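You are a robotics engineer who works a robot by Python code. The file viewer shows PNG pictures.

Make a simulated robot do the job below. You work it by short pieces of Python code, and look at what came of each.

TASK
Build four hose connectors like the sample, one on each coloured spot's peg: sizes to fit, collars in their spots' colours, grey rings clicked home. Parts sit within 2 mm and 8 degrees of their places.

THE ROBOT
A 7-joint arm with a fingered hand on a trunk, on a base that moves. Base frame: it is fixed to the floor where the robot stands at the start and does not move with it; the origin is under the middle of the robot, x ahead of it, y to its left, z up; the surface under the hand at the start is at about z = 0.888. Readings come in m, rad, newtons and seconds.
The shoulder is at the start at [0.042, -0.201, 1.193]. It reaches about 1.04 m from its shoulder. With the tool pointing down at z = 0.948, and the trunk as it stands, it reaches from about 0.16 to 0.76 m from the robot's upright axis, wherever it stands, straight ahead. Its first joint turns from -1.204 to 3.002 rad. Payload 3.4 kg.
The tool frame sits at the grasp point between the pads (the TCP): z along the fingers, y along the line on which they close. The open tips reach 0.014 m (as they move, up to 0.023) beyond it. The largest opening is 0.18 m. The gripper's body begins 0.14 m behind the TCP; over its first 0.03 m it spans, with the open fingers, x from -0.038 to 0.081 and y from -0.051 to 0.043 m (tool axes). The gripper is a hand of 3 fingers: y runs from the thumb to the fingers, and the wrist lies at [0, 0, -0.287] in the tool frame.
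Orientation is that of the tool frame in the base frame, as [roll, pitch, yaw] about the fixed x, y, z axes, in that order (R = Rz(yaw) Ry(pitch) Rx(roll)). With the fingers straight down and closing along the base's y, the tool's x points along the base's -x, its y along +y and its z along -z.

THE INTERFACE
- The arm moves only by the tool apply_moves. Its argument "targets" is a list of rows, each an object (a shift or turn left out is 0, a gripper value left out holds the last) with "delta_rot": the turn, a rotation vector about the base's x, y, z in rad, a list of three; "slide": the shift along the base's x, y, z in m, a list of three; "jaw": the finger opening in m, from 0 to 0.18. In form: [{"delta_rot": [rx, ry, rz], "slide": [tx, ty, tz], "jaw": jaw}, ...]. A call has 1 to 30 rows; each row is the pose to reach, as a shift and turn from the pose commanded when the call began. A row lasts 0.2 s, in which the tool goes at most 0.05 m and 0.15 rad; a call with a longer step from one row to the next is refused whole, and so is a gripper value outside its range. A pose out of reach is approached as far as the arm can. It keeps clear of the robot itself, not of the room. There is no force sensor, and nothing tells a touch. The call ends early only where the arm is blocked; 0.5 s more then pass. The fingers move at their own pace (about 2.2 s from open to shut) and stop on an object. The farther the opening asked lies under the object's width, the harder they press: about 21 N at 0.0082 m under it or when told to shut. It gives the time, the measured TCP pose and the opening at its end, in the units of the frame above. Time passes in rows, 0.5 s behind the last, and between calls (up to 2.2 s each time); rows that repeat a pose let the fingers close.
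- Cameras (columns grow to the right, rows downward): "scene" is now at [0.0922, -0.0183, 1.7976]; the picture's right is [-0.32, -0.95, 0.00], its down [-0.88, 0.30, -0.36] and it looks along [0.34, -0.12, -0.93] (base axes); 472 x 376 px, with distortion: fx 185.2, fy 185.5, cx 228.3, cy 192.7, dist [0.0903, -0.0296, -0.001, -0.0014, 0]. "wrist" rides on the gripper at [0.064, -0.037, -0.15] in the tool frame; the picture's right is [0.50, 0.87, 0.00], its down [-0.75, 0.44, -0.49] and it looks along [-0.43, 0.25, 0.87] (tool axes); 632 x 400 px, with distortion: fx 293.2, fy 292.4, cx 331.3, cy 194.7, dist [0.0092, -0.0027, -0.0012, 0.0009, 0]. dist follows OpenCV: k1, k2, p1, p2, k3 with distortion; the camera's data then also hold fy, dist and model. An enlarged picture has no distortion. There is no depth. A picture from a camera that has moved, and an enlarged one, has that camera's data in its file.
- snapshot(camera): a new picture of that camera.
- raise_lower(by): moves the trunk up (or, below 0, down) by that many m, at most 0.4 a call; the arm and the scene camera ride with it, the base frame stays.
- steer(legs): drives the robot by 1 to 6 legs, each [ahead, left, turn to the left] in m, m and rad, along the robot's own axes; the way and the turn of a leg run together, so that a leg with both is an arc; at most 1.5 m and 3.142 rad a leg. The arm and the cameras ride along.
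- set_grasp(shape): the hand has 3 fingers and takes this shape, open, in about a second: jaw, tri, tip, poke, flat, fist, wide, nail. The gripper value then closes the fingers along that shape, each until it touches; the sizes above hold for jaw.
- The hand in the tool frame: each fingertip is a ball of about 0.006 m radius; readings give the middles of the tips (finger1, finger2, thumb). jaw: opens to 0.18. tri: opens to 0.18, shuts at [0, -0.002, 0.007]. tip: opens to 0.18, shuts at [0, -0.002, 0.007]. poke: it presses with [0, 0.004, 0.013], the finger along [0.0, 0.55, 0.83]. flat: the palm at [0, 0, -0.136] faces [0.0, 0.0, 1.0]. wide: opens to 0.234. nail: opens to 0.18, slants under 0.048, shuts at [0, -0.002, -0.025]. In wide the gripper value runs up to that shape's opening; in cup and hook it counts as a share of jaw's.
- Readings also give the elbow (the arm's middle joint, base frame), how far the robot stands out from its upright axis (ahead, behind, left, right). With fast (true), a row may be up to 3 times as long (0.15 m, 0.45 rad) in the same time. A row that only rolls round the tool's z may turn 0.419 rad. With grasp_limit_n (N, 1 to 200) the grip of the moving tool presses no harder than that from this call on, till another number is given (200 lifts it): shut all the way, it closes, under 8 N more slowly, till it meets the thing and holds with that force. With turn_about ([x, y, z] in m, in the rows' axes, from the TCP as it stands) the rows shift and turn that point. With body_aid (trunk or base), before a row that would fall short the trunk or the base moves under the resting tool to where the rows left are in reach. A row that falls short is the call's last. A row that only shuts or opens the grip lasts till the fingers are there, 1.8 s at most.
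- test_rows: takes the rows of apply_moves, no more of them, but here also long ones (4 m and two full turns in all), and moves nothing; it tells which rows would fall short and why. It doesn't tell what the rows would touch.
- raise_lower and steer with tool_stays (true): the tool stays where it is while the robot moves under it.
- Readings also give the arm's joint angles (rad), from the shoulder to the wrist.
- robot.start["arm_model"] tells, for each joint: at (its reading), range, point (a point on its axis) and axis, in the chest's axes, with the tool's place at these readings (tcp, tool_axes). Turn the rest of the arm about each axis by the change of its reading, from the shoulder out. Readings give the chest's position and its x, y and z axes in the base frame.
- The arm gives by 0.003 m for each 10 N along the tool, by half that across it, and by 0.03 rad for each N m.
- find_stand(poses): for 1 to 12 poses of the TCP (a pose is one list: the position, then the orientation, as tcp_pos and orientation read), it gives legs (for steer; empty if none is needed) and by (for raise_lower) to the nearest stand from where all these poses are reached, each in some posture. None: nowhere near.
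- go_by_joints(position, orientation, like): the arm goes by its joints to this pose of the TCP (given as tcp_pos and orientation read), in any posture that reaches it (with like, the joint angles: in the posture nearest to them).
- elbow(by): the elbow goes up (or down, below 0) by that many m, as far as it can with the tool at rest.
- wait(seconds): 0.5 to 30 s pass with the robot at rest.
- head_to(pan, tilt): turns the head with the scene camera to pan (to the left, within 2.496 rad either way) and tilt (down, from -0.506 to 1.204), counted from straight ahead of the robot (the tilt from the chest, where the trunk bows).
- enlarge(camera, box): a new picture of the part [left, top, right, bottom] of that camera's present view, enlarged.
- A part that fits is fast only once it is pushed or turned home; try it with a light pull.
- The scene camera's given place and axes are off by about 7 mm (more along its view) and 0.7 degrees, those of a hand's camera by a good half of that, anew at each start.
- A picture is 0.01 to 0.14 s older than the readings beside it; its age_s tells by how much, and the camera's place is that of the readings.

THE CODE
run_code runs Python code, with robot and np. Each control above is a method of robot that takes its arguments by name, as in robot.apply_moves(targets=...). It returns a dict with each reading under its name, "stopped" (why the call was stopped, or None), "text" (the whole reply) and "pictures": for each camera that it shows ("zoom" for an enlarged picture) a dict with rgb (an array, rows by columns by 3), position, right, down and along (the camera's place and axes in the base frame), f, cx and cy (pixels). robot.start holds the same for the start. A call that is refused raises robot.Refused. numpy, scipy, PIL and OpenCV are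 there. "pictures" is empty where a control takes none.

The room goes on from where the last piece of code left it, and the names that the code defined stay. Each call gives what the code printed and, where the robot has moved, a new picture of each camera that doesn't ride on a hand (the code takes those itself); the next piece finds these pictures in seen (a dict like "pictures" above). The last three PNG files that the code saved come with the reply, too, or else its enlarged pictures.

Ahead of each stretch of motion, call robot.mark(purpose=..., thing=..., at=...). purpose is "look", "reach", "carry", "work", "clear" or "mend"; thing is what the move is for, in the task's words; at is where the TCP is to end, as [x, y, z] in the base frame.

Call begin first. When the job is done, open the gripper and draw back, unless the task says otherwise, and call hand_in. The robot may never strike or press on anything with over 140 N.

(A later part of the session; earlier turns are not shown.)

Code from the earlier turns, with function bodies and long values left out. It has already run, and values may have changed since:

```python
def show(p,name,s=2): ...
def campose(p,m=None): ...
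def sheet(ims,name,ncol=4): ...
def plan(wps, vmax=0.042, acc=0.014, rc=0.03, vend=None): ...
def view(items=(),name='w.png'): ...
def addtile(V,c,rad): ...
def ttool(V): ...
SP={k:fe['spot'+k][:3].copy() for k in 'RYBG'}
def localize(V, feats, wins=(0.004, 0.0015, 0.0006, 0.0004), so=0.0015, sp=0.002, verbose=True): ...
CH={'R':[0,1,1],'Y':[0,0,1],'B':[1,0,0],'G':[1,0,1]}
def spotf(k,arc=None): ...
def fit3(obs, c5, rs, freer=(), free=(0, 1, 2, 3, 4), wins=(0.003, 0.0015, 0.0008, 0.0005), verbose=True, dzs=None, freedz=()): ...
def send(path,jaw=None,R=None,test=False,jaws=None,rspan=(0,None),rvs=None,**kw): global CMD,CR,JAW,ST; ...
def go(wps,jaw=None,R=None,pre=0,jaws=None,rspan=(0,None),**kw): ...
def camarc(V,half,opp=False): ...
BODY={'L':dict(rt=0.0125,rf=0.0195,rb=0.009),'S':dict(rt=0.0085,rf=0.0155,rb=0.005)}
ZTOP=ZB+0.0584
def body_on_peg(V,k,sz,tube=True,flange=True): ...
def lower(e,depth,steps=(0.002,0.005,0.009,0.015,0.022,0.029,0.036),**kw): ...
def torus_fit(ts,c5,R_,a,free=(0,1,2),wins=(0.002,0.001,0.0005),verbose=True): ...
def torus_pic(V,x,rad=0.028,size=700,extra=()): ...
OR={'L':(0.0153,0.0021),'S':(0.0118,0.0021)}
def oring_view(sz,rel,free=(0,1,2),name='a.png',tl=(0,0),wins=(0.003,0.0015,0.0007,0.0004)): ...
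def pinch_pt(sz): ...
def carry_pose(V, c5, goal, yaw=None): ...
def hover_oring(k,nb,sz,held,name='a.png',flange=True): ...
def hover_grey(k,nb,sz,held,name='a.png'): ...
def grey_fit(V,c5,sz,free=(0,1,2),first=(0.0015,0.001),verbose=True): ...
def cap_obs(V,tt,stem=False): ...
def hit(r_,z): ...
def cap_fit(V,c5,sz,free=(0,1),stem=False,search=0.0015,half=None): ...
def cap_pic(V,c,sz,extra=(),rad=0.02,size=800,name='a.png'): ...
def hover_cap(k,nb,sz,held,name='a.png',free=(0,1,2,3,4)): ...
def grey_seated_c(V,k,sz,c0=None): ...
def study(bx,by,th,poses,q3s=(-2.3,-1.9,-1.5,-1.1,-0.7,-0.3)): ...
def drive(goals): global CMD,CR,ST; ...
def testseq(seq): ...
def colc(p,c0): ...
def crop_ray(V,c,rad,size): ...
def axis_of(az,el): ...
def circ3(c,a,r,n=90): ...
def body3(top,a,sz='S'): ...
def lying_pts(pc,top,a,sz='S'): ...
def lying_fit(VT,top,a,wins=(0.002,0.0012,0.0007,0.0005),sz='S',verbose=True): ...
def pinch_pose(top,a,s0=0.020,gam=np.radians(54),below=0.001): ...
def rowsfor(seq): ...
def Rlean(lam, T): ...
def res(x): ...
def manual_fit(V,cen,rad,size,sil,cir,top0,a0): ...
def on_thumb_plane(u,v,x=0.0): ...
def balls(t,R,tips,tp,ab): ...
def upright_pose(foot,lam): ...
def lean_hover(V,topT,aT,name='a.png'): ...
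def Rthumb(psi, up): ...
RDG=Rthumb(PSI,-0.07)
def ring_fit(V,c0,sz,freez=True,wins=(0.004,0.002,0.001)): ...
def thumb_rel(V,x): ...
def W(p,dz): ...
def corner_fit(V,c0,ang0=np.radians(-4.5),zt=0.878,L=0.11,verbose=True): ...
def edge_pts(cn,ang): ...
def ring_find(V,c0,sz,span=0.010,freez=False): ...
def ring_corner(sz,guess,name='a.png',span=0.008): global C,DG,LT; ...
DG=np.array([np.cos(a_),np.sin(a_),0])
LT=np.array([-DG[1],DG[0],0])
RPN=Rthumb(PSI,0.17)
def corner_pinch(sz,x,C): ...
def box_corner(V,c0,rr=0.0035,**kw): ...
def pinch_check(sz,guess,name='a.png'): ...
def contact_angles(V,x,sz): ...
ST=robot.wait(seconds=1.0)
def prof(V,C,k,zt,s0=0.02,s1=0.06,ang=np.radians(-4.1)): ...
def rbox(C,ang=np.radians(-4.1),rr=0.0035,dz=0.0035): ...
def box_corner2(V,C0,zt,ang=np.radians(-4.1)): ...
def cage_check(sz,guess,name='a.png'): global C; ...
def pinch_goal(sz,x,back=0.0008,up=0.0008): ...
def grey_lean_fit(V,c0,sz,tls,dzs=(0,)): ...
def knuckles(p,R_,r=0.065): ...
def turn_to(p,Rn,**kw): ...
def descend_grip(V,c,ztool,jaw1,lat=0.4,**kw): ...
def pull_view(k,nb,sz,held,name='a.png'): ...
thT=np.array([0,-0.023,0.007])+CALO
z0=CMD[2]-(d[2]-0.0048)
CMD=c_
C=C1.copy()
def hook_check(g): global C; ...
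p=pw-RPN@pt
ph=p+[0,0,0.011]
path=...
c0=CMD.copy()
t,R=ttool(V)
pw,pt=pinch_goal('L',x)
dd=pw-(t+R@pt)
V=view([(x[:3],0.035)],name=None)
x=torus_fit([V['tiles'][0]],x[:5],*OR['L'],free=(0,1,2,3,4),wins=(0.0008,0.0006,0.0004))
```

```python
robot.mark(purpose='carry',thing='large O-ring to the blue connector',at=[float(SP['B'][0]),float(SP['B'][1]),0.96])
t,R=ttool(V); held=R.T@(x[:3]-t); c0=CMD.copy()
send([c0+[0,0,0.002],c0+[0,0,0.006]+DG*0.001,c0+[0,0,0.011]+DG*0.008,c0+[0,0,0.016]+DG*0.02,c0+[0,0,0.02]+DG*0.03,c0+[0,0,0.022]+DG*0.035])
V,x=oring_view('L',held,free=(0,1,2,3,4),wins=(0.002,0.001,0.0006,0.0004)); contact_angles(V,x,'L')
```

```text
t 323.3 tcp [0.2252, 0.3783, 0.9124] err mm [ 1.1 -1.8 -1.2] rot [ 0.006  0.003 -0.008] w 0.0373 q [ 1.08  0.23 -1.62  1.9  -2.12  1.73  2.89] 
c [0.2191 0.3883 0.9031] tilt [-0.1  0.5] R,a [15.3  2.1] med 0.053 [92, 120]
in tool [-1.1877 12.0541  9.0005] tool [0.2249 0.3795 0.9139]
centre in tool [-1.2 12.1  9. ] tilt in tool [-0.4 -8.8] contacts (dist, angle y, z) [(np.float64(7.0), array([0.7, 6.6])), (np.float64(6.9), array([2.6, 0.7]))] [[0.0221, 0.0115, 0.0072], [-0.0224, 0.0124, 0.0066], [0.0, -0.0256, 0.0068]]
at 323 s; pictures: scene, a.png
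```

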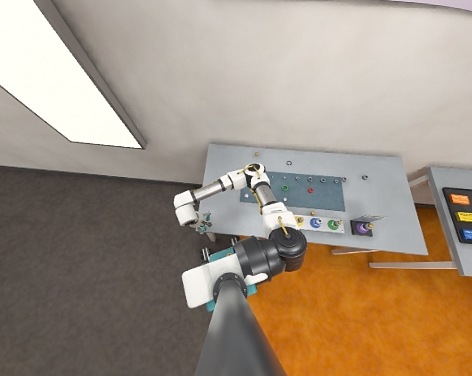

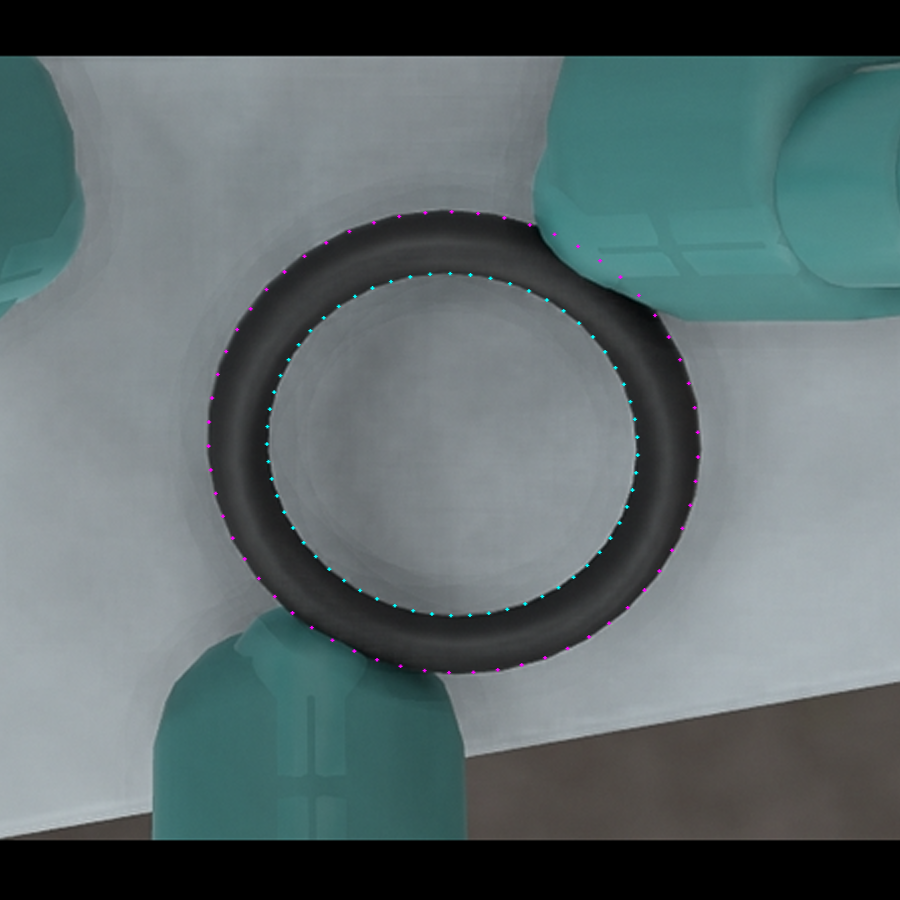

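```python
t,R=ttool(V); held=R.T@(x[:3]-t)
p,Rn=carry_pose(V,x[:5],np.r_[SP['B'][:2],ZTOP+0.0075],yaw=1.3); print(p)
go([[0.30,0.27,0.96],[0.315,-0.05,1.005],[0.30,-0.24,1.005],p+[0,0,0.018],p],R=Rn,rspan=(0,-4),vmax=0.04,acc=0.009,rc=0.04)
V,x,e=hover_oring('B','Y','L',held)
```

```text
[ 0.2479 -0.2839  0.9754]
t 329.2 tcp [0.2478, -0.2845, 0.9756] err mm [-0.1 -0.6  0.2] rot [ 0.005  0.001 -0.007] w 0.0372 q [ 1.23  2.36 -1.91  2.04 -1.66  0.8   0.31] 
dpose [ 0.4  -1.6  -0.71 -0.41 -0.05 -0.07] sd [0.35 0.3  0.35 1.42 1.46 0.71] [(84, 0.044), (57, 0.049)]
c [ 0.2388 -0.2806  0.9648] tilt [0.3 0.2] R,a [15.3  2.1] med 0.039 [87, 108]
in tool [-1.3103 11.6888  8.7264]
flange-peg [ 0.3734 -0.1416]
ring - tube top [ 0.2842 -0.6026  7.6499]
at 329 s; pictures: scene, a.png
```

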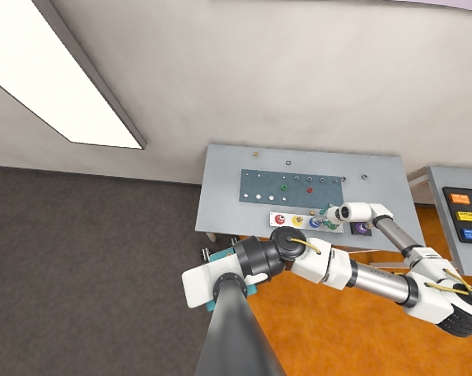

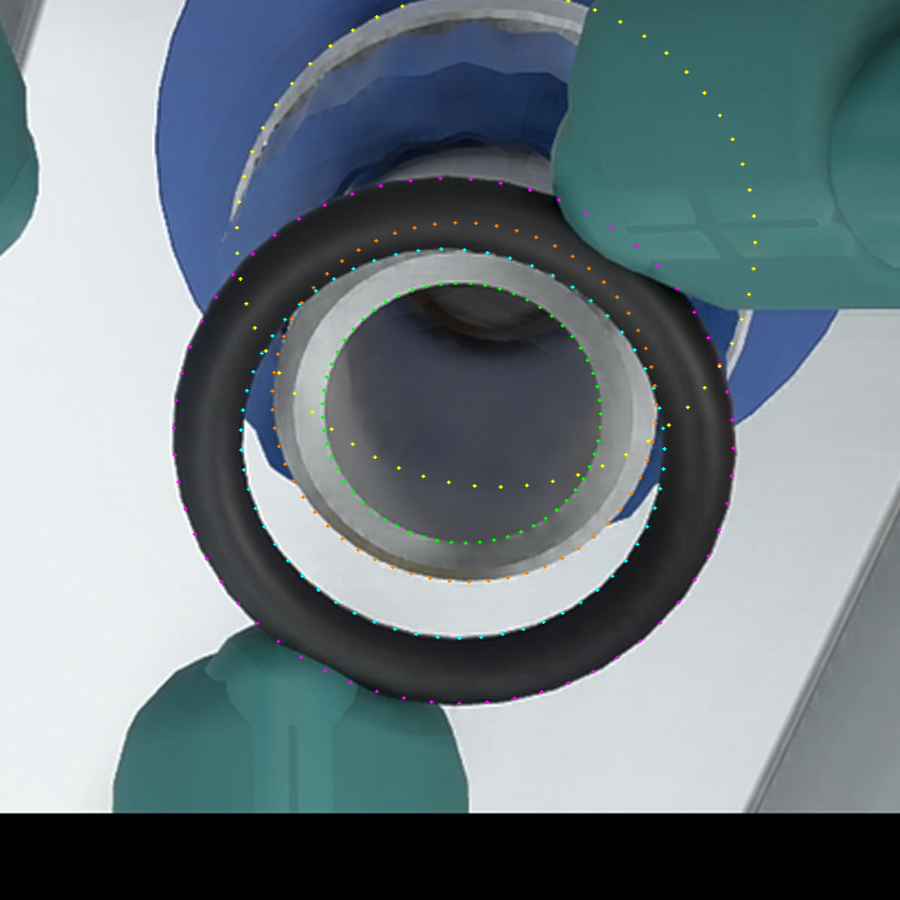

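```python
c0=CMD.copy(); ee=np.array([-e[0]-0.0001,-e[1],0])
send([c0+ee*0.7+[0,0,-0.002],c0+ee+[0,0,-0.0042]])
V,x,e=hover_oring('B','Y','L',held)
def tube_top(V,k,sz,c0):
    tt=V['tiles'][0]; B=BODY[sz]
    cb,_,_=fit3([(tt,0,0,dict())],np.r_[c0[:2],ZTOP,0,0],[B['rb']],dzs=[0],free=(0,1),wins=(0.0008,0.0005,0.0003))
    return cb
cb=tube_top(V,'B','L',x[:3]-e); print('ring - bore',(x[:3]-cb[:3])*1000)
```

```text
t 330.2 tcp [0.2483, -0.2838, 0.9707] err mm [ 0.8 -0.5 -0.5] rot [ 0.007  0.    -0.007] w 0.0372 q [ 1.24  2.35 -1.92  2.04 -1.66  0.79  0.32] 
dpose [ 0.18 -1.24 -0.17 -0.24  0.01 -0.3 ] sd [0.34 0.29 0.36 1.42 1.46 0.71] [(83, 0.042), (55, 0.052)]
c [ 0.2385 -0.2803  0.9605] tilt [-0.2  0.2] R,a [15.3  2.1] med 0.035 [81, 85]
in tool [-1.2622 11.6729  8.5898]
flange-peg [ 0.3243 -0.1115]
ring - tube top [ 0.0568 -0.3488  3.2622]
c [ 0.2383 -0.28    0.9572] tilt deg [0. 0.] r [9.] dz [0.] med 0.026 n [120]
ring - bore [ 0.1406 -0.3515  3.2622]
at 330 s; pictures: scene, a.png
```

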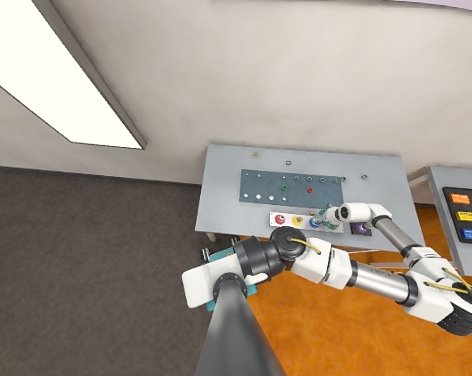

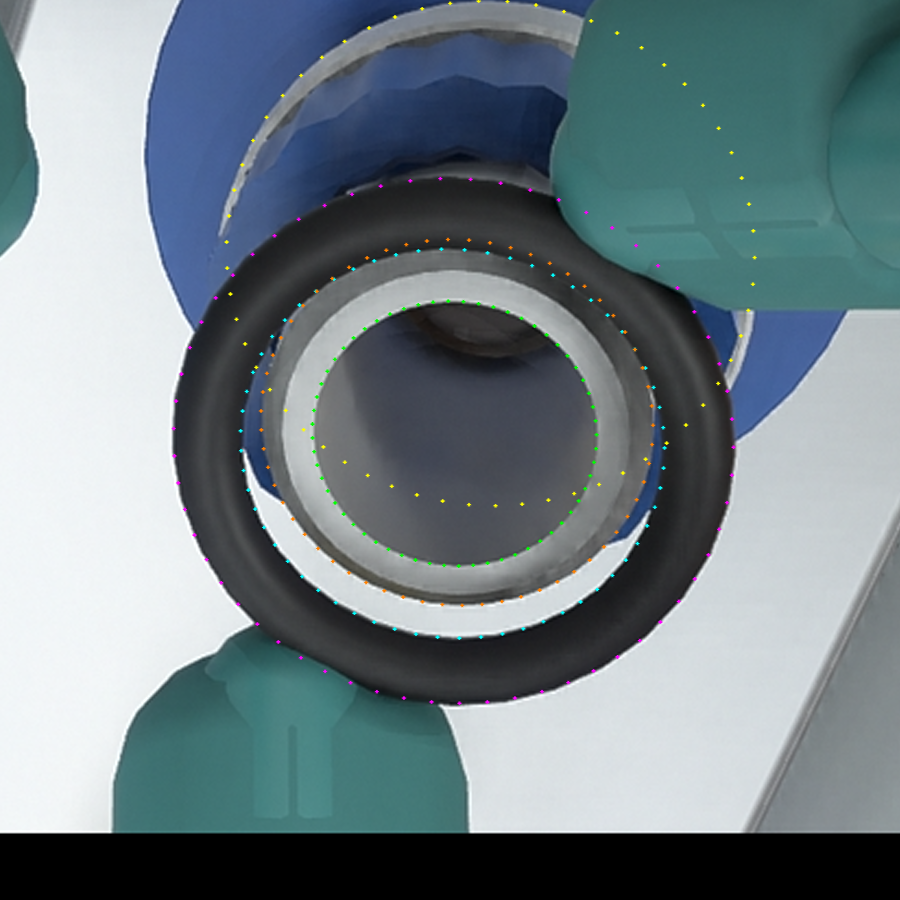

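```python
ee=(x[:3]-cb[:3])*0.7
lower(ee,0.0138,steps=(0.0015,0.0035,0.006,0.009))
V,x,e=hover_oring('B','Y','L',held)
```

```text
t 331.6 tcp [0.2488, -0.2836, 0.9592] err mm [ 1.4 -0.5  1.8] rot [ 0.007  0.    -0.007] w 0.0373 q [ 1.26  2.33 -1.96  2.02 -1.69  0.78  0.33] 
dpose [ 0.03 -2.21  0.14 -0.56  0.17  0.84] sd [0.32 0.27 0.35 1.39 1.45 0.71] [(82, 0.049), (62, 0.041)]
c [ 0.2389 -0.2796  0.9469] tilt [2.2 2.7] R,a [15.3  2.1] med 0.068 [60, 47]
in tool [-1.7574 12.1168  9.0359]
flange-peg [ 0.3237 -0.2881]
ring - tube top [  0.4869   0.5416 -10.3434]
at 332 s; pictures: scene, a.png
```

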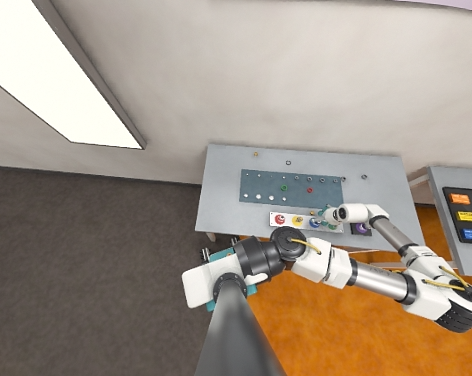

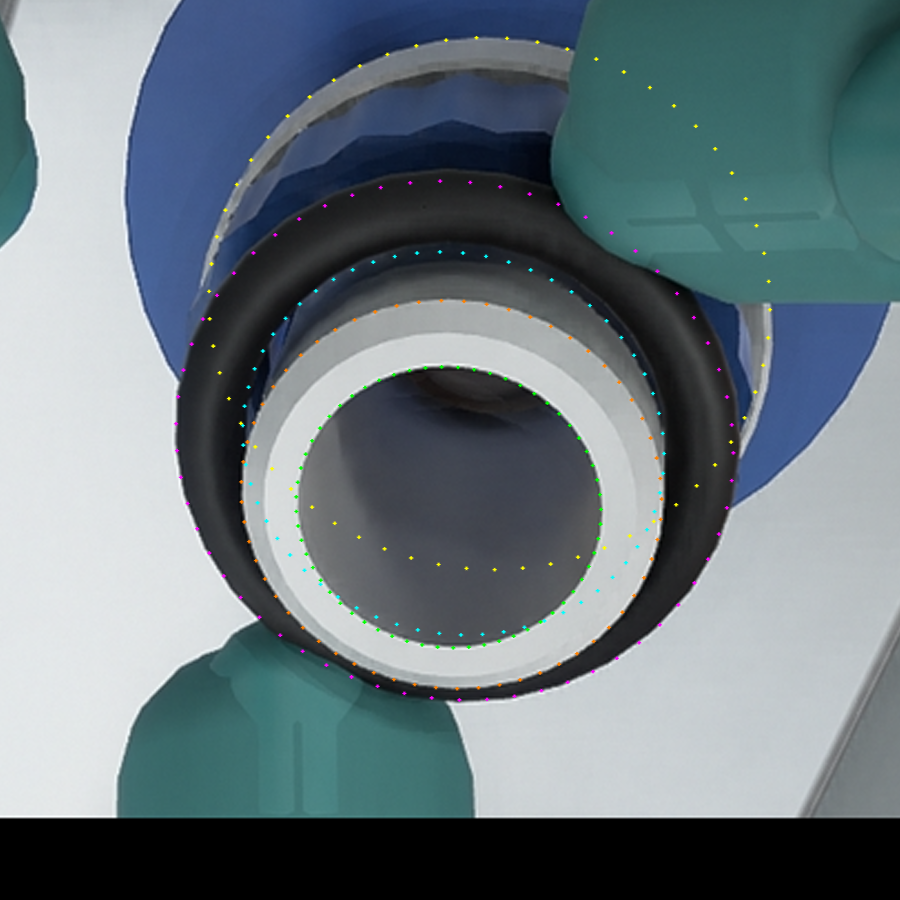

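```python
robot.mark(purpose='clear',thing='large O-ring on the blue connector',at=[float(a) for a in CMD])
send([CMD.copy()],jaw=0.05,grasp_limit_n=200)
def oring_seated(k,nb,sz):
    V=view([(np.r_[SP[k][:2],ZTOP-0.012],0.032),(SP[k],0.04)]+([(SP[nb],0.04)] if nb else []),name=None)
    localize(V,[(SP[k],0.030,dict(pol=1,chan=CH[k],arc=camarc(V,110)),0.0003)]+([spotf(nb)] if nb else []))
    cb=tube_top(V,k,sz,body_on_peg(V,k,sz,tube=False))
    x=torus_fit([V['tiles'][0]],np.r_[cb[:2],ZTOP-0.015,0,0],*OR[sz],free=(0,1,2),wins=(0.001,0.0006,0.0004))
    print('ring - tube top',(x[:3]-cb[:3])*1000)
    sheet([torus_pic(V,x,0.03,900,[(np.r_[cb[:2],ZTOP-0.0347],BODY[sz]['rf'])])],'a.png',1); return V,x,cb
V,x,cbB=oring_seated('B','Y','L')
```

```text
t 332.4 tcp [0.2488, -0.2834, 0.959] err mm [ 1.4 -0.3  1.6] rot [ 0.007  0.    -0.007] w 0.0509 q [ 1.26  2.33 -1.96  2.02 -1.69  0.78  0.33] 
dpose [-0.02 -2.13  0.12 -0.68  0.09  0.98] sd [0.32 0.26 0.33 1.37 1.45 0.7 ] [(85, 0.048), (60, 0.049)]
flange-peg [ 0.1978 -0.1065]
c [ 0.2381 -0.28    0.9572] tilt deg [0. 0.] r [9.] dz [0.] med 0.042 n [120]
c [ 0.2383 -0.2786  0.9394] tilt [0. 0.] R,a [15.3  2.1] med 0.154 [53, 55]
ring - tube top [  0.2258   1.4063 -17.8142]
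at 332 s; pictures: scene, a.png
```

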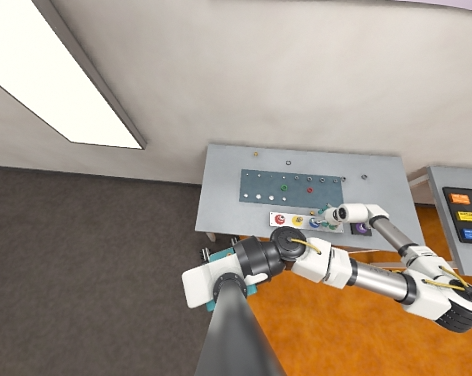

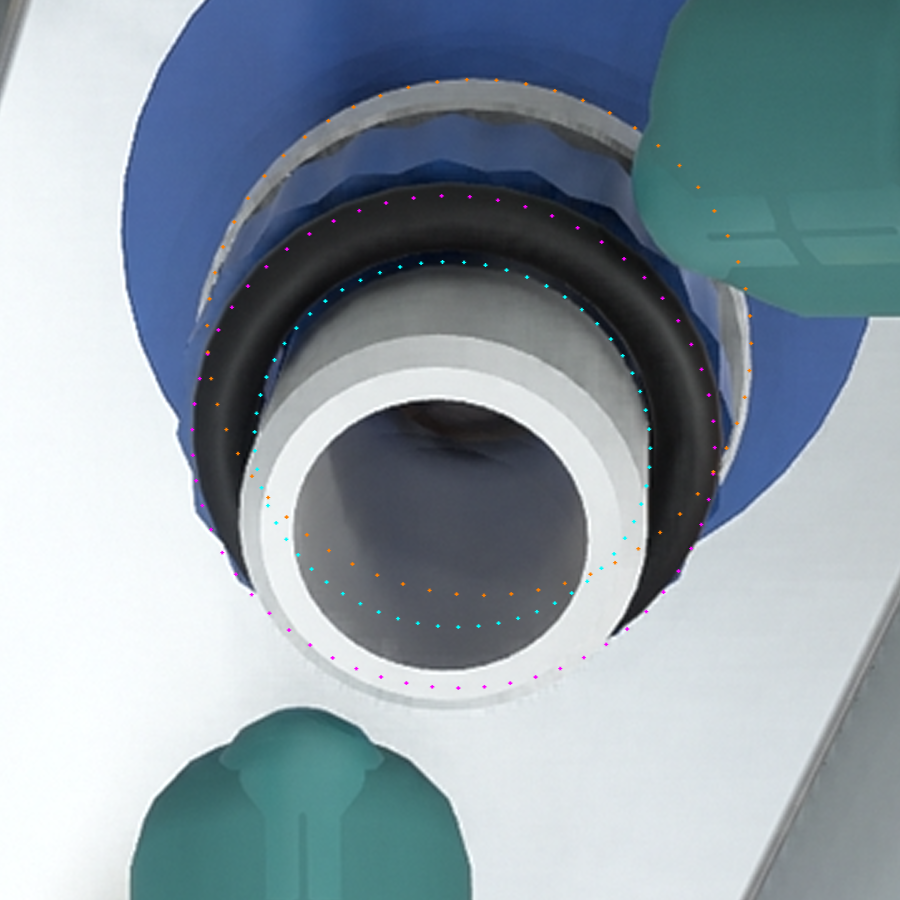

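```python
o1=np.array([0.650,-0.1733,0.8801])
p=np.r_[o1[:2],0.878+0.006+0.016]-RDG@thT; print(p)
robot.mark(purpose='reach',thing='second large O-ring',at=[float(a) for a in p-[0,0,0.016]])
go([CMD+[0,0,0.035],[0.33,-0.26,1.005],p+[-0.02,-0.005,0.05],p],R=RDG,rspan=(3,-2),jaws=[None]*5+[0.034]*30)
V=view([(o1,0.035)],name='w.png'); x=ring_find(V,o1,'L',0.006,freez=True); d=thumb_rel(V,x)
sheet([torus_pic(V,x,0.035,800)],'a.png',1); print(ST['fingertips'])
```

```text
[ 0.6352 -0.1575  0.911 ]
t 336.4 tcp [0.6339, -0.159, 0.9124] err mm [-1.3 -1.5  1.4] rot [ 0.     0.    -0.001] w 0.0334 q [ 1.19  1.18 -1.61  0.9  -1.38  1.22  0.88] 
c [ 0.6514 -0.1748  0.8799] tilt [0. 0.] R,a [15.3  2.1] med 0.042 [78, 57]
thumb - ring centre [-1.   0.5 19.9] clearance 15.1
[[0.0196, 0.012, 0.0072], [-0.0203, 0.0113, 0.0066], [-0.0001, -0.0238, 0.0069]]
at 336 s; pictures: scene, w.png, a.png
```

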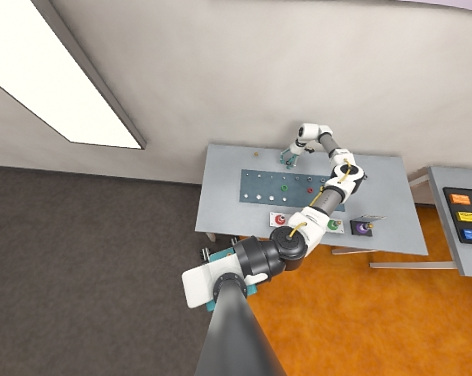

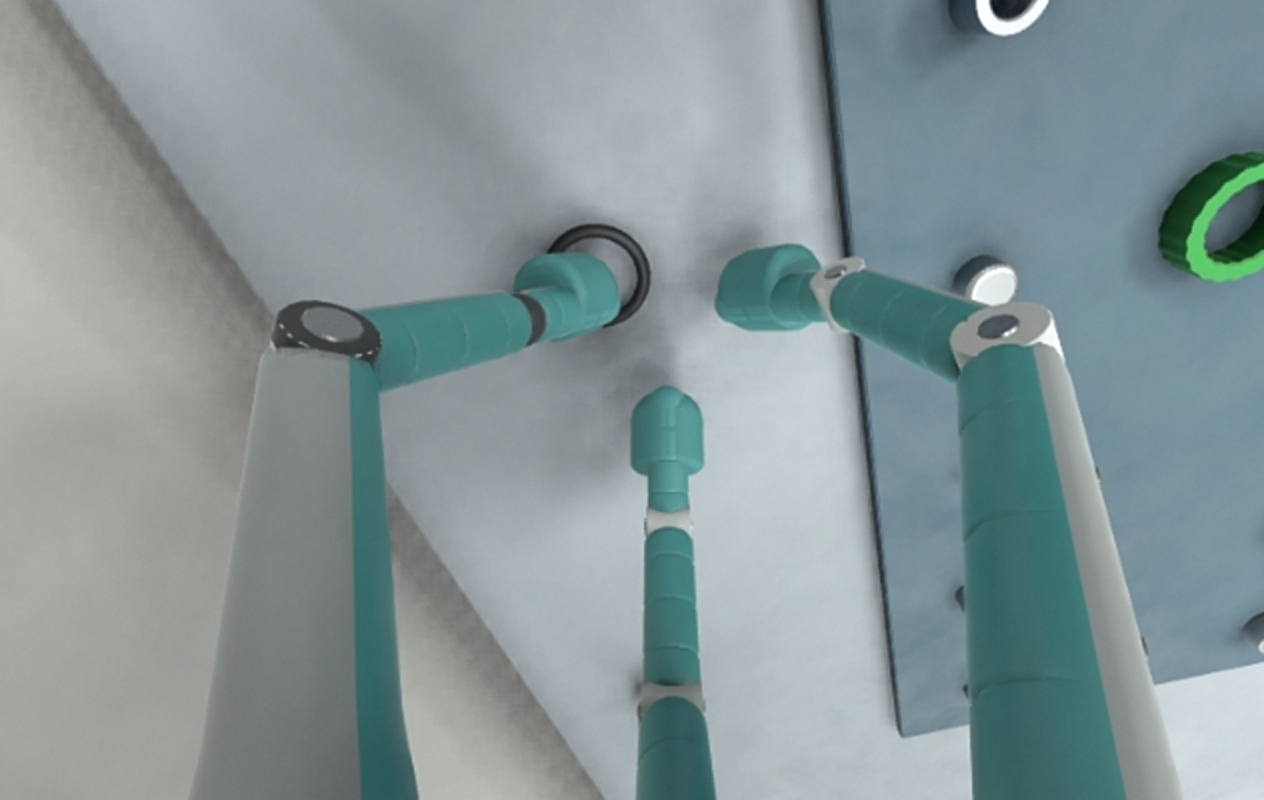

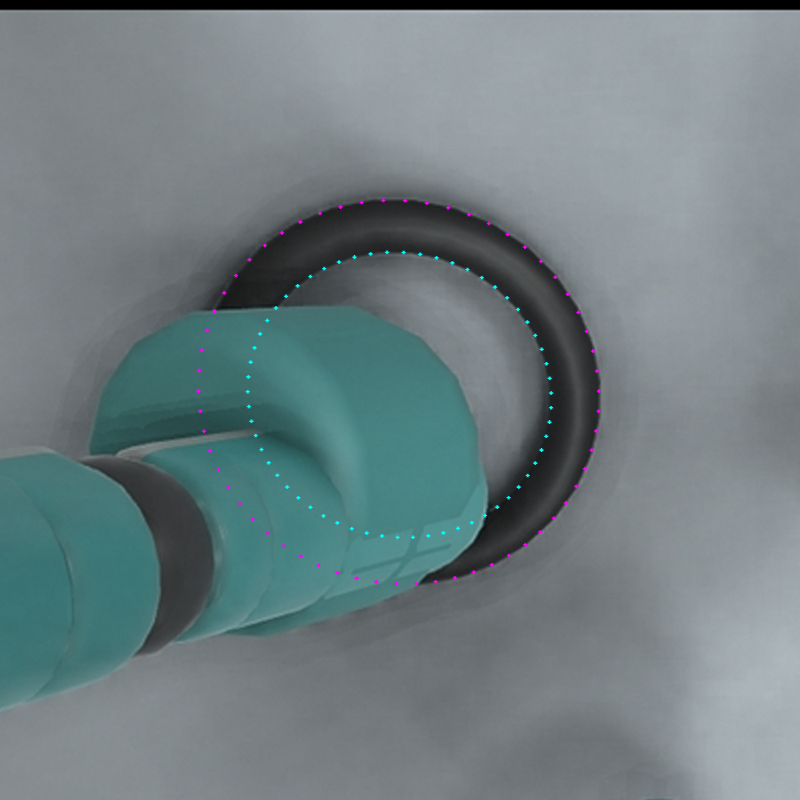

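```python
print(CMD[2]-(d[2]-0.0048),z0)
off=np.array([0.0145,-0.0155,0])
pth=[W(x[:2]+[0,0.0015],0.006),W(x[:2]+[0,0.0015],-0.0002)]
path1=plan(pth,vmax=0.012,acc=0.004)
c_=CMD.copy(); CMD=path1[-1].copy()
path2=plan([W((0.657,0.07),-0.0002),W((0.661,0.17),-0.0002)],vmax=0.023,acc=0.004); CMD=c_
path=np.vstack([path1,path2]); print(len(path),send(path,test=True))
robot.mark(purpose='carry',thing='second large O-ring (slide it to the table corner to get under it)',at=[float(a) for a in path[-1]])
send(path)
g=np.array([0.661,0.162,0.8801])
V=view([(g,0.035)],name=None); x=ring_find(V,g,'L',0.008,freez=True); d=thumb_rel(V,x)
sheet([torus_pic(V,x,0.035,800)],'a.png',1); print(ST['fingertips'])
```

```text
0.8959304324212343 0.8956758815345047
25 every row is in reach
t 341.8 tcp [0.6471, 0.1833, 0.8966] err mm [ 0.6 -2.2  1.1] rot [-0.002  0.001 -0.003] w 0.034 q [ 1.28  0.69 -1.65  0.97 -1.53  1.23  1.48] 
c [0.6606 0.1621 0.88  ] tilt [0. 0.] R,a [15.3  2.1] med 0.047 [78, 64]
thumb - ring centre [0.1 7.2 5. ] clearance 0.2
[[0.0196, 0.012, 0.0072], [-0.0203, 0.0113, 0.0066], [-0.0001, -0.0238, 0.0069]]
at 342 s; pictures: scene, a.png
```

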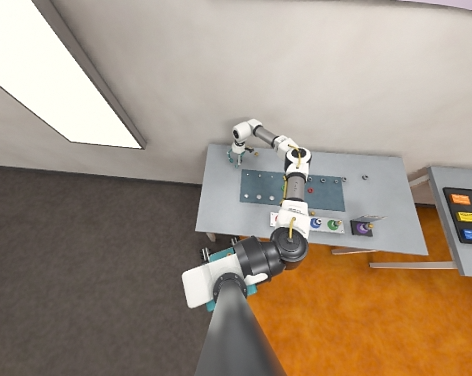

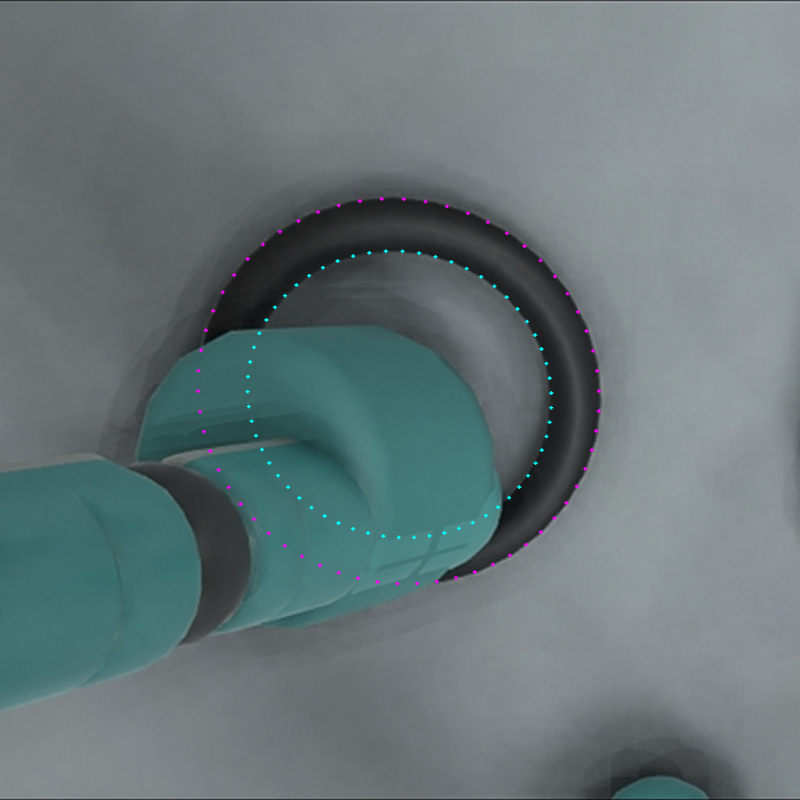

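```python
end=np.array([0.1885,0.4189,0.8955])
path=plan([W((0.661,0.222),-0.0002),end+DG*0.088,end],vmax=0.024,acc=0.005,rc=0.04)
print(len(path),send(path,test=True))
send(path)
g=C+DG*0.04+[0,0,0.0021]
V,x=hook_check(g)
```

```text
28 every row is in reach
t 347.8 tcp [0.189, 0.4189, 0.8959] err mm [0.5 0.  0.4] rot [-0.    -0.    -0.001] w 0.034 q [ 1.21  0.23 -1.79  1.89 -2.    1.34  2.94] 
c [0.2086 0.399  0.8817] tilt [0. 0.] R,a [15.3  2.1] med 0.04 [86, 46]
thumb - ring centre [-4.3  5.4  4. ] clearance -0.8
c [0.2086 0.3989 0.882 ] tilt [-0.5  0.4] R,a [15.3  2.1] med 0.04 [85, 46]
corner [0.1814 0.4293 0.8796] (43, 45) ring along 40.67481218744394 across 0.8330855850828555 thumb-ring along -6.953144572362236 across 0.2573676730796611
[[0.0196, 0.012, 0.0072], [-0.0203, 0.0113, 0.0066], [-0.0007, -0.0244, 0.0071]]
at 348 s; pictures: scene, a.png
```

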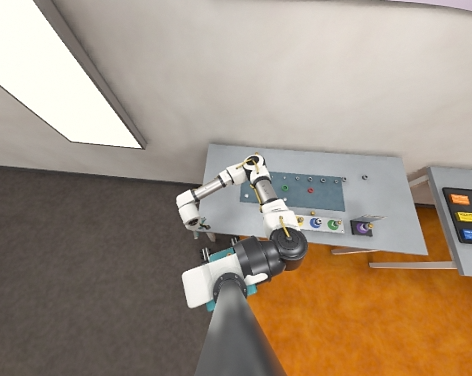

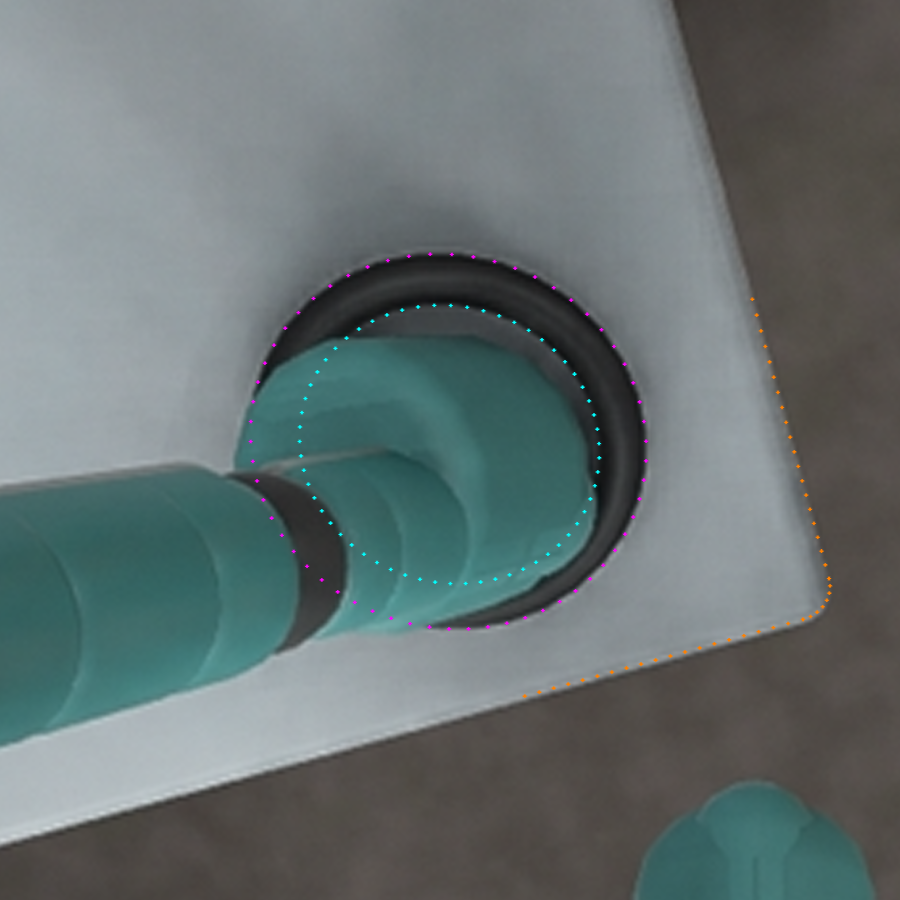

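```python
c0=CMD.copy()
path=plan([c0-DG*0.008-LT*0.001,c0-DG*0.0215-LT*0.0012],vmax=0.007,acc=0.003)
print(send(path,test=True))
print(robot.test_rows(targets=rowsfor([(path[-1],RDG),(np.array([0.2004,0.4073,0.9045]),RPN),(np.array([0.2012,0.4066,0.8916]),RPN)]))['text'].split('\n')[0])
send(path)
g=C+DG*0.0185+[0,0,0.0021]
V=view([(g,0.035)],name=None); x=ring_find(V,g,'L',0.004,freez=True); d=thumb_rel(V,x)
print('ring along',(x[:3]-C)@DG*1000,'across',(x[:3]-C)@LT*1000)
sheet([torus_pic(V,x,0.04,900,[rbox(C)])],'a.png',1)
```

```text
every row is in reach
every row is in reach
t 349.4 tcp [0.1751, 0.4329, 0.8952] err mm [ 1.6 -1.5 -0.3] rot [-0.    -0.    -0.001] w 0.0336 q [ 1.19  0.18 -1.78  1.87 -2.    1.36  2.96] 
c [0.196  0.4136 0.8803] tilt [0. 0.] R,a [15.3  2.1] med 0.037 [79, 45]
thumb - ring centre [-5.6  4.9  4.9] clearance 0.1
ring along 21.362883801246692 across 0.8411872496542402
at 349 s; pictures: scene, a.png
```

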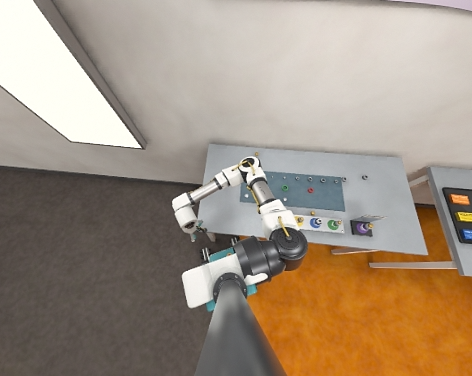

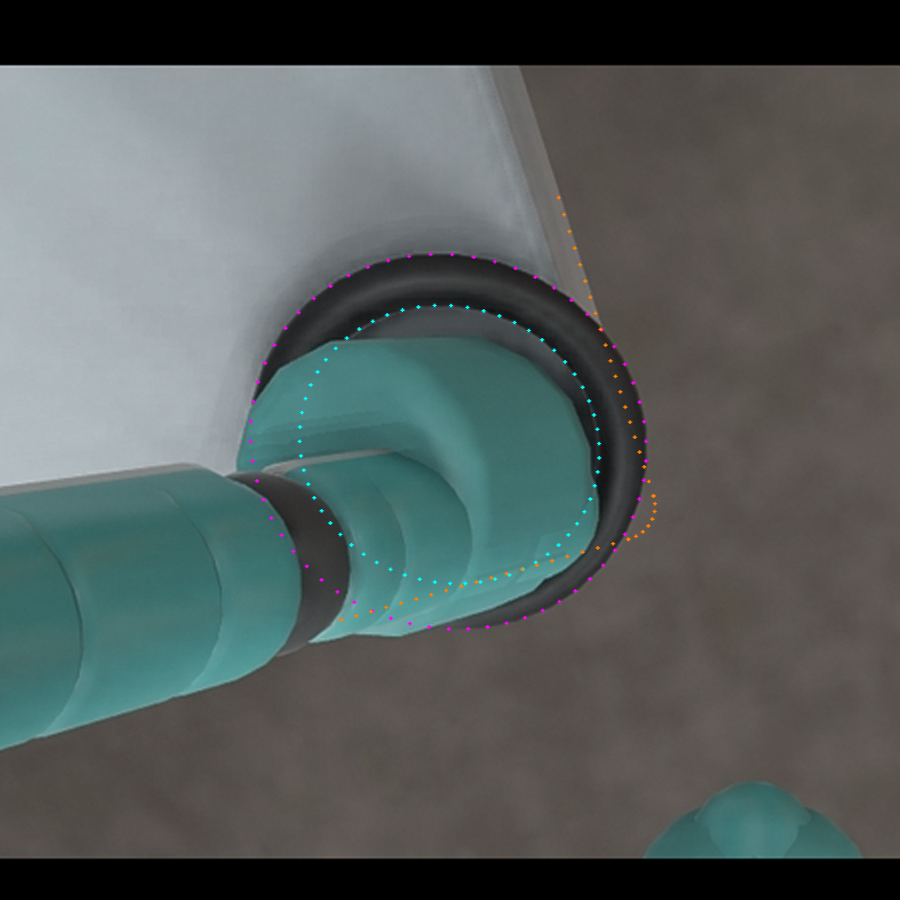

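```python
def corner3(V,C0,zt,ang=np.radians(-4.1)):
    n0=np.array([-np.sin(ang),np.cos(ang),0]); n1=np.array([-np.cos(ang),-np.sin(ang),0]); cam=campose(V['full'])[0]; C1=np.r_[C0[:2],zt]
    S1=[];S0=[]
    for s in (0.025,0.045,0.065,0.085):
        addtile(V,C1-n0*(s+0.01),0.02)
        try:
            ss,pr,n=prof(V,C1,1,zt,s,s+0.02); hue=pr[:,2]-pr[:,0]; i=np.argmax(hue<0); d1=np.interp(0,[hue[i],hue[i-1]],[ss[i],ss[i-1]])
            d1+=((C1-cam)@n1)*0.0025/(cam[2]-zt)+0.0002; S1.append((s+0.01,d1,n))
        except Exception as ex: pass
    for s in (0.04,0.07,0.13,0.16,0.19,0.22):
        if addtile(V,C1-n1*(s+0.015),0.025) is None: continue
        try:
            ss,pr,m=prof(V,C1,0,zt,s,s+0.03); b=pr[:,2]; g=b[:-4]-b[4:]; d0=ss[g.argmax()+2]
            th=np.arctan2((C1-cam)@n0,cam[2]-zt); d0+=0.0035*(1-np.tan((np.pi/2-th)/2)); S0.append((s+0.015,d0,m))
        except Exception as ex: pass
    print(np.array(S1)*[1,1000,1]); print(np.array(S0)*[1,1000,1]); return np.array(S0),np.array(S1),C1,n0,n1
S0,S1,C1,n0,n1=corner3(V,C,x[2]-0.0021)
show(V['full'],'w.png')
```

```text
[[ 0.035  -2.0214 20.    ]
 [ 0.055  -1.9712 21.    ]
 [ 0.075  -1.9322 17.    ]]
[[ 0.145 -0.103 30.   ]
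 [ 0.175 -0.003 30.   ]
 [ 0.205 -0.003 30.   ]
 [ 0.235 -0.003  2.   ]]
at 350 s; pictures: w.png
```

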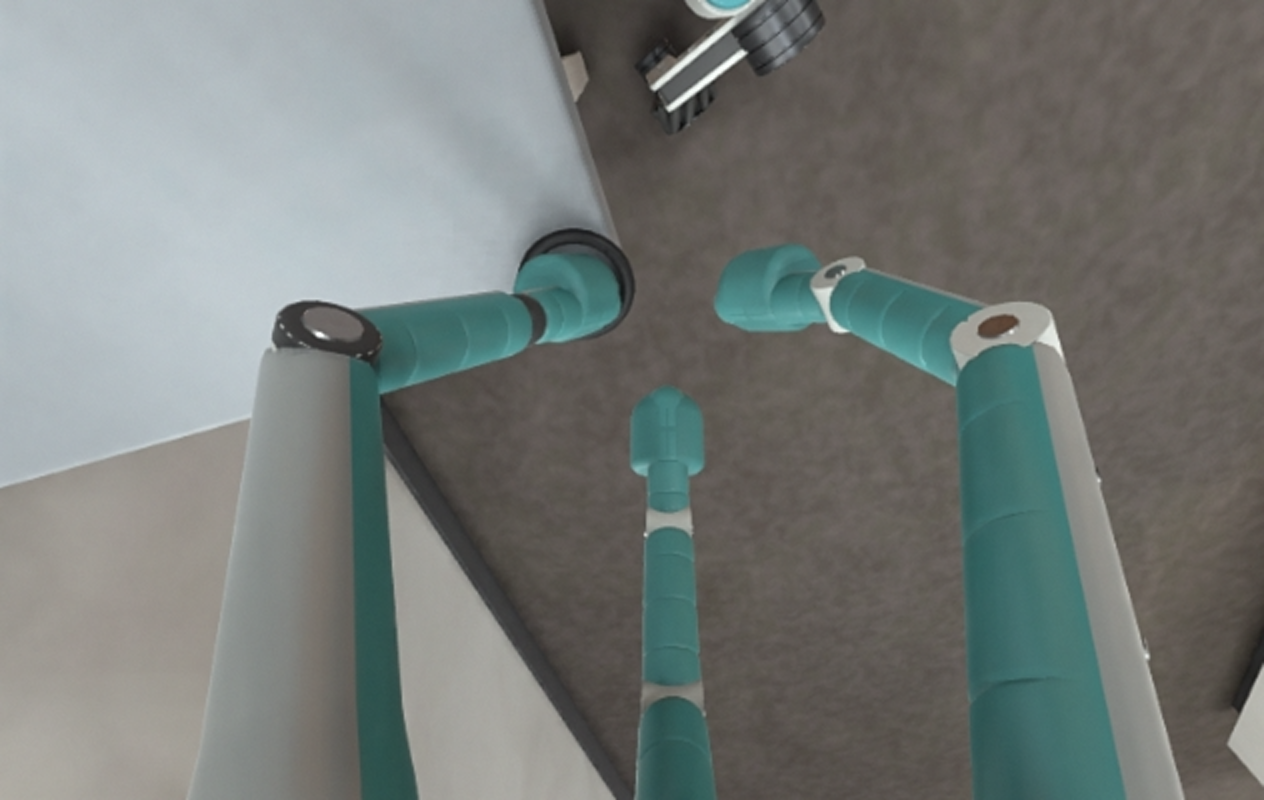

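```python
c0=CMD.copy()
send([c0-DG*0.0012+LT*0.0002,c0-DG*0.0021+LT*0.0004])
V=view([(g,0.035)],name=None); x=ring_find(V,g,'L',0.004,freez=True); d=thumb_rel(V,x)
S0,S1,C1,n0,n1=corner3(V,C,x[2]-0.0021)
C=C1+n0*(S0[:3,1].mean()-0.00015)+n1*(S1[0,1]-0.00005)
print('ring along',(x[:3]-C)@DG*1000,'across',(x[:3]-C)@LT*1000)
sheet([torus_pic(V,x,0.04,900,[rbox(C)])],'a.png',1)
```

```text
t 350.6 tcp [0.1729, 0.4351, 0.8954] err mm [ 0.4 -1.1 -0.1] rot [ 0.001  0.001 -0.001] w 0.0344 q [ 1.19  0.18 -1.78  1.86 -2.    1.36  2.96] 
c [0.194  0.4149 0.8802] tilt [0. 0.] R,a [15.3  2.1] med 0.037 [79, 44]
thumb - ring centre [-4.9  5.3  4.9] clearance 0.1
[[ 0.035  -1.6773 20.    ]
 [ 0.055  -1.5919 21.    ]
 [ 0.075  -1.5364 17.    ]]
[[ 0.145 -0.718 30.   ]
 [ 0.175 -0.818 30.   ]
 [ 0.205 -0.718 28.   ]]
ring along 17.26530104424582 across -0.39445265011321085
at 351 s; pictures: scene, a.png
```

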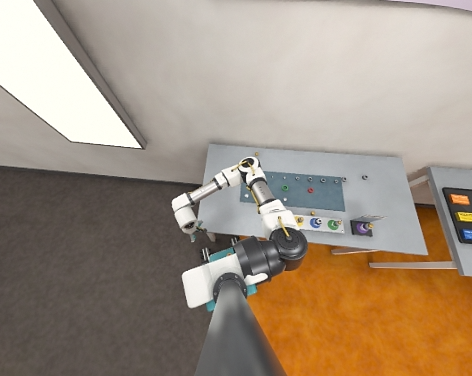

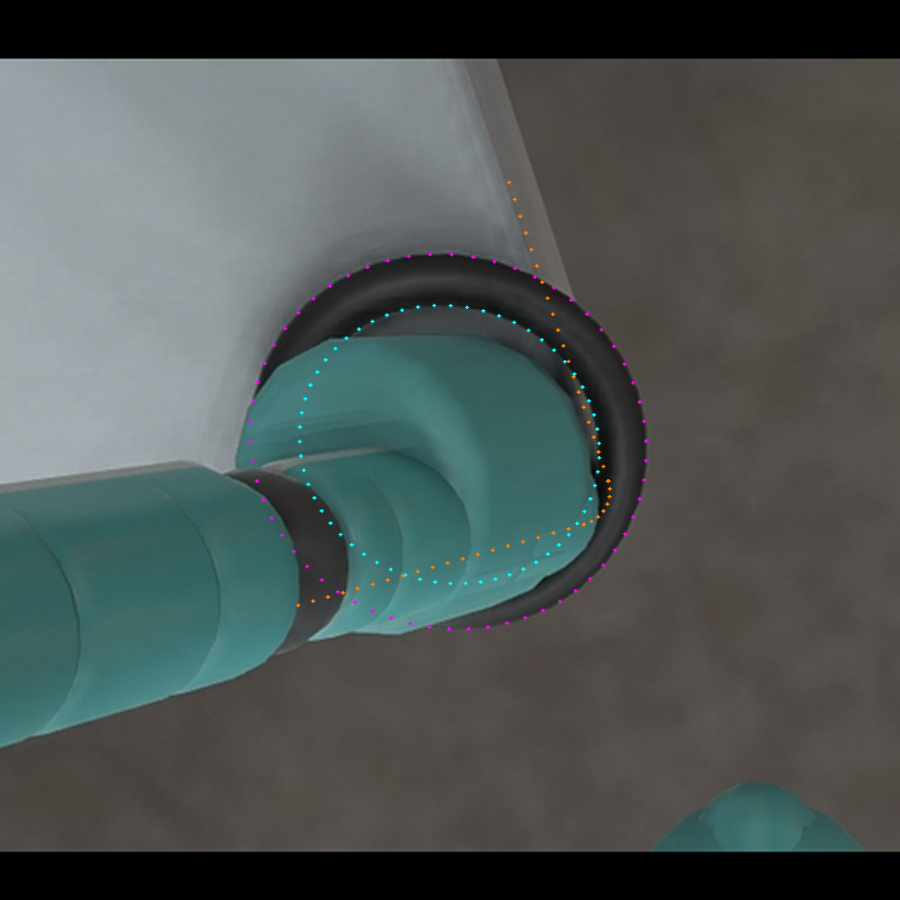

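```python
pw,pt=pinch_goal('L',x); p=pw-RPN@pt; print(p,CMD)
robot.mark(purpose='reach',thing='second large O-ring',at=[float(a) for a in p])
c0=CMD.copy(); ph=np.r_[p[:2],0.9035]
path=np.array([c0+DG*0.0015+[0,0,0.002],c0+DG*0.003+[0,0,0.007],c0+DG*0.007+[0,0,0.0115],c0+(ph-c0)*[0.5,0.5,0]+[0,0,0.013],c0+(ph-c0)*[0.8,0.8,0]+[0,0,0.0115],c0+(ph-c0)*[0.96,0.96,0]+[0,0,0.009],ph])
tx=send(path,R=RPN,rspan=(2,None),test=True); print(tx); assert 'every row' in tx
send(path,R=RPN,rspan=(2,None),jaws=[None,None,None]+[0.052]*4)
V,x=cage_check('L',x[:3])
```

```text
[0.2008 0.4056 0.8928] [0.1725 0.4362 0.8955]
every row is in reach
t 352.5 tcp [0.201, 0.4054, 0.904] err mm [ 0.2 -0.2  0.5] rot [ 0.002  0.001 -0.008] w 0.0516 q [ 1.23  0.1  -1.81  1.83 -2.    1.57  3.02] 
c [0.1942 0.4144 0.8792] tilt [0. 0.] R,a [15.3  2.1] med 0.042 [119, 119]
c [0.1942 0.4144 0.8792] tilt [-0.1  0. ] R,a [15.3  2.1] med 0.044 [119, 119]
corner [0.1831 0.4278 0.8771] (36, 45) ring from corner: along 17.4 across -0.3
ball from ring centre: along -3.4 across -27.7 up 12.4
ball from ring centre: along -2.3 across 28.9 up 12.0
ball from ring centre: along 44.9 across -0.4 up 20.4
at 353 s; pictures: scene, a.png
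```

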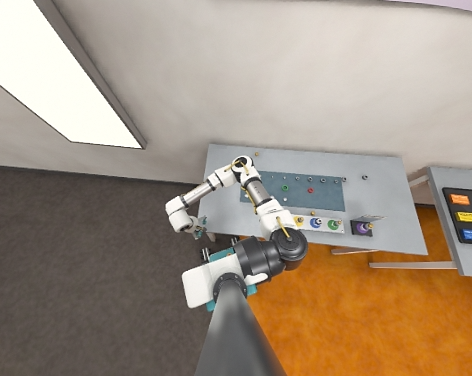

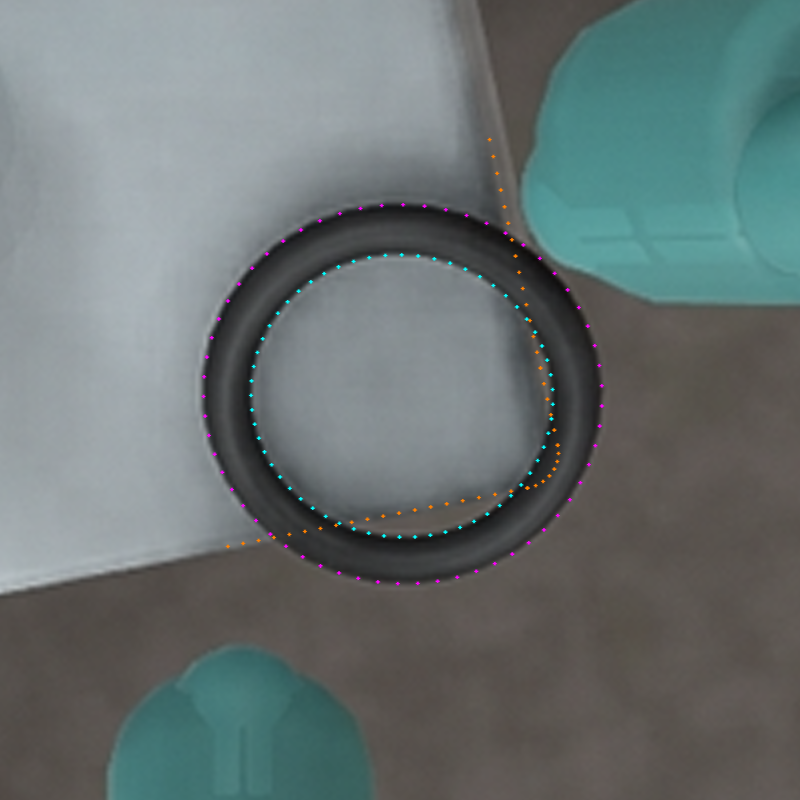

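```python
t,R=ttool(V); pw,pt=pinch_goal('L',x); dd=pw-(t+R@pt); print(dd*1000)
dd[2]+=0.0002
c0=CMD.copy()
send([c0+dd*[0.6,0.6,0.25],c0+dd*[1,1,0.6],c0+dd*[1,1,0.88],c0+dd])
V,x=cage_check('L',x[:3])
t,R=ttool(V); pw,pt=pinch_goal('L',x); dd=pw-(t+R@pt); print('left to go: along',dd@DG*1000,'across',dd@LT*1000,'up',dd[2]*1000)
```

```text
[ -0.7243   0.1303 -11.6055]
t 353.7 tcp [0.2004, 0.4049, 0.8916] err mm [ 0.4 -0.8 -0.5] rot [ 0.002 -0.002 -0.008] w 0.0516 q [ 1.22  0.09 -1.82  1.81 -2.02  1.56  3.01] 
c [0.1944 0.4131 0.8803] tilt [0. 0.] R,a [15.3  2.1] med 0.072 [117, 114]
c [0.1943 0.4131 0.8804] tilt [-0.1  0.2] R,a [15.3  2.1] med 0.069 [117, 114]
corner [0.1831 0.4265 0.8782] (33, 32) ring from corner: along 17.4 across -0.2
ball from ring centre: along -3.5 across -27.7 up 0.3
ball from ring centre: along -2.4 across 28.9 up -0.0
ball from ring centre: along 44.8 across -0.4 up 8.5
left to go: along -0.4761205799942568 across -0.4633246284833505 up 0.41772362772529714
at 354 s; pictures: scene, a.png
```

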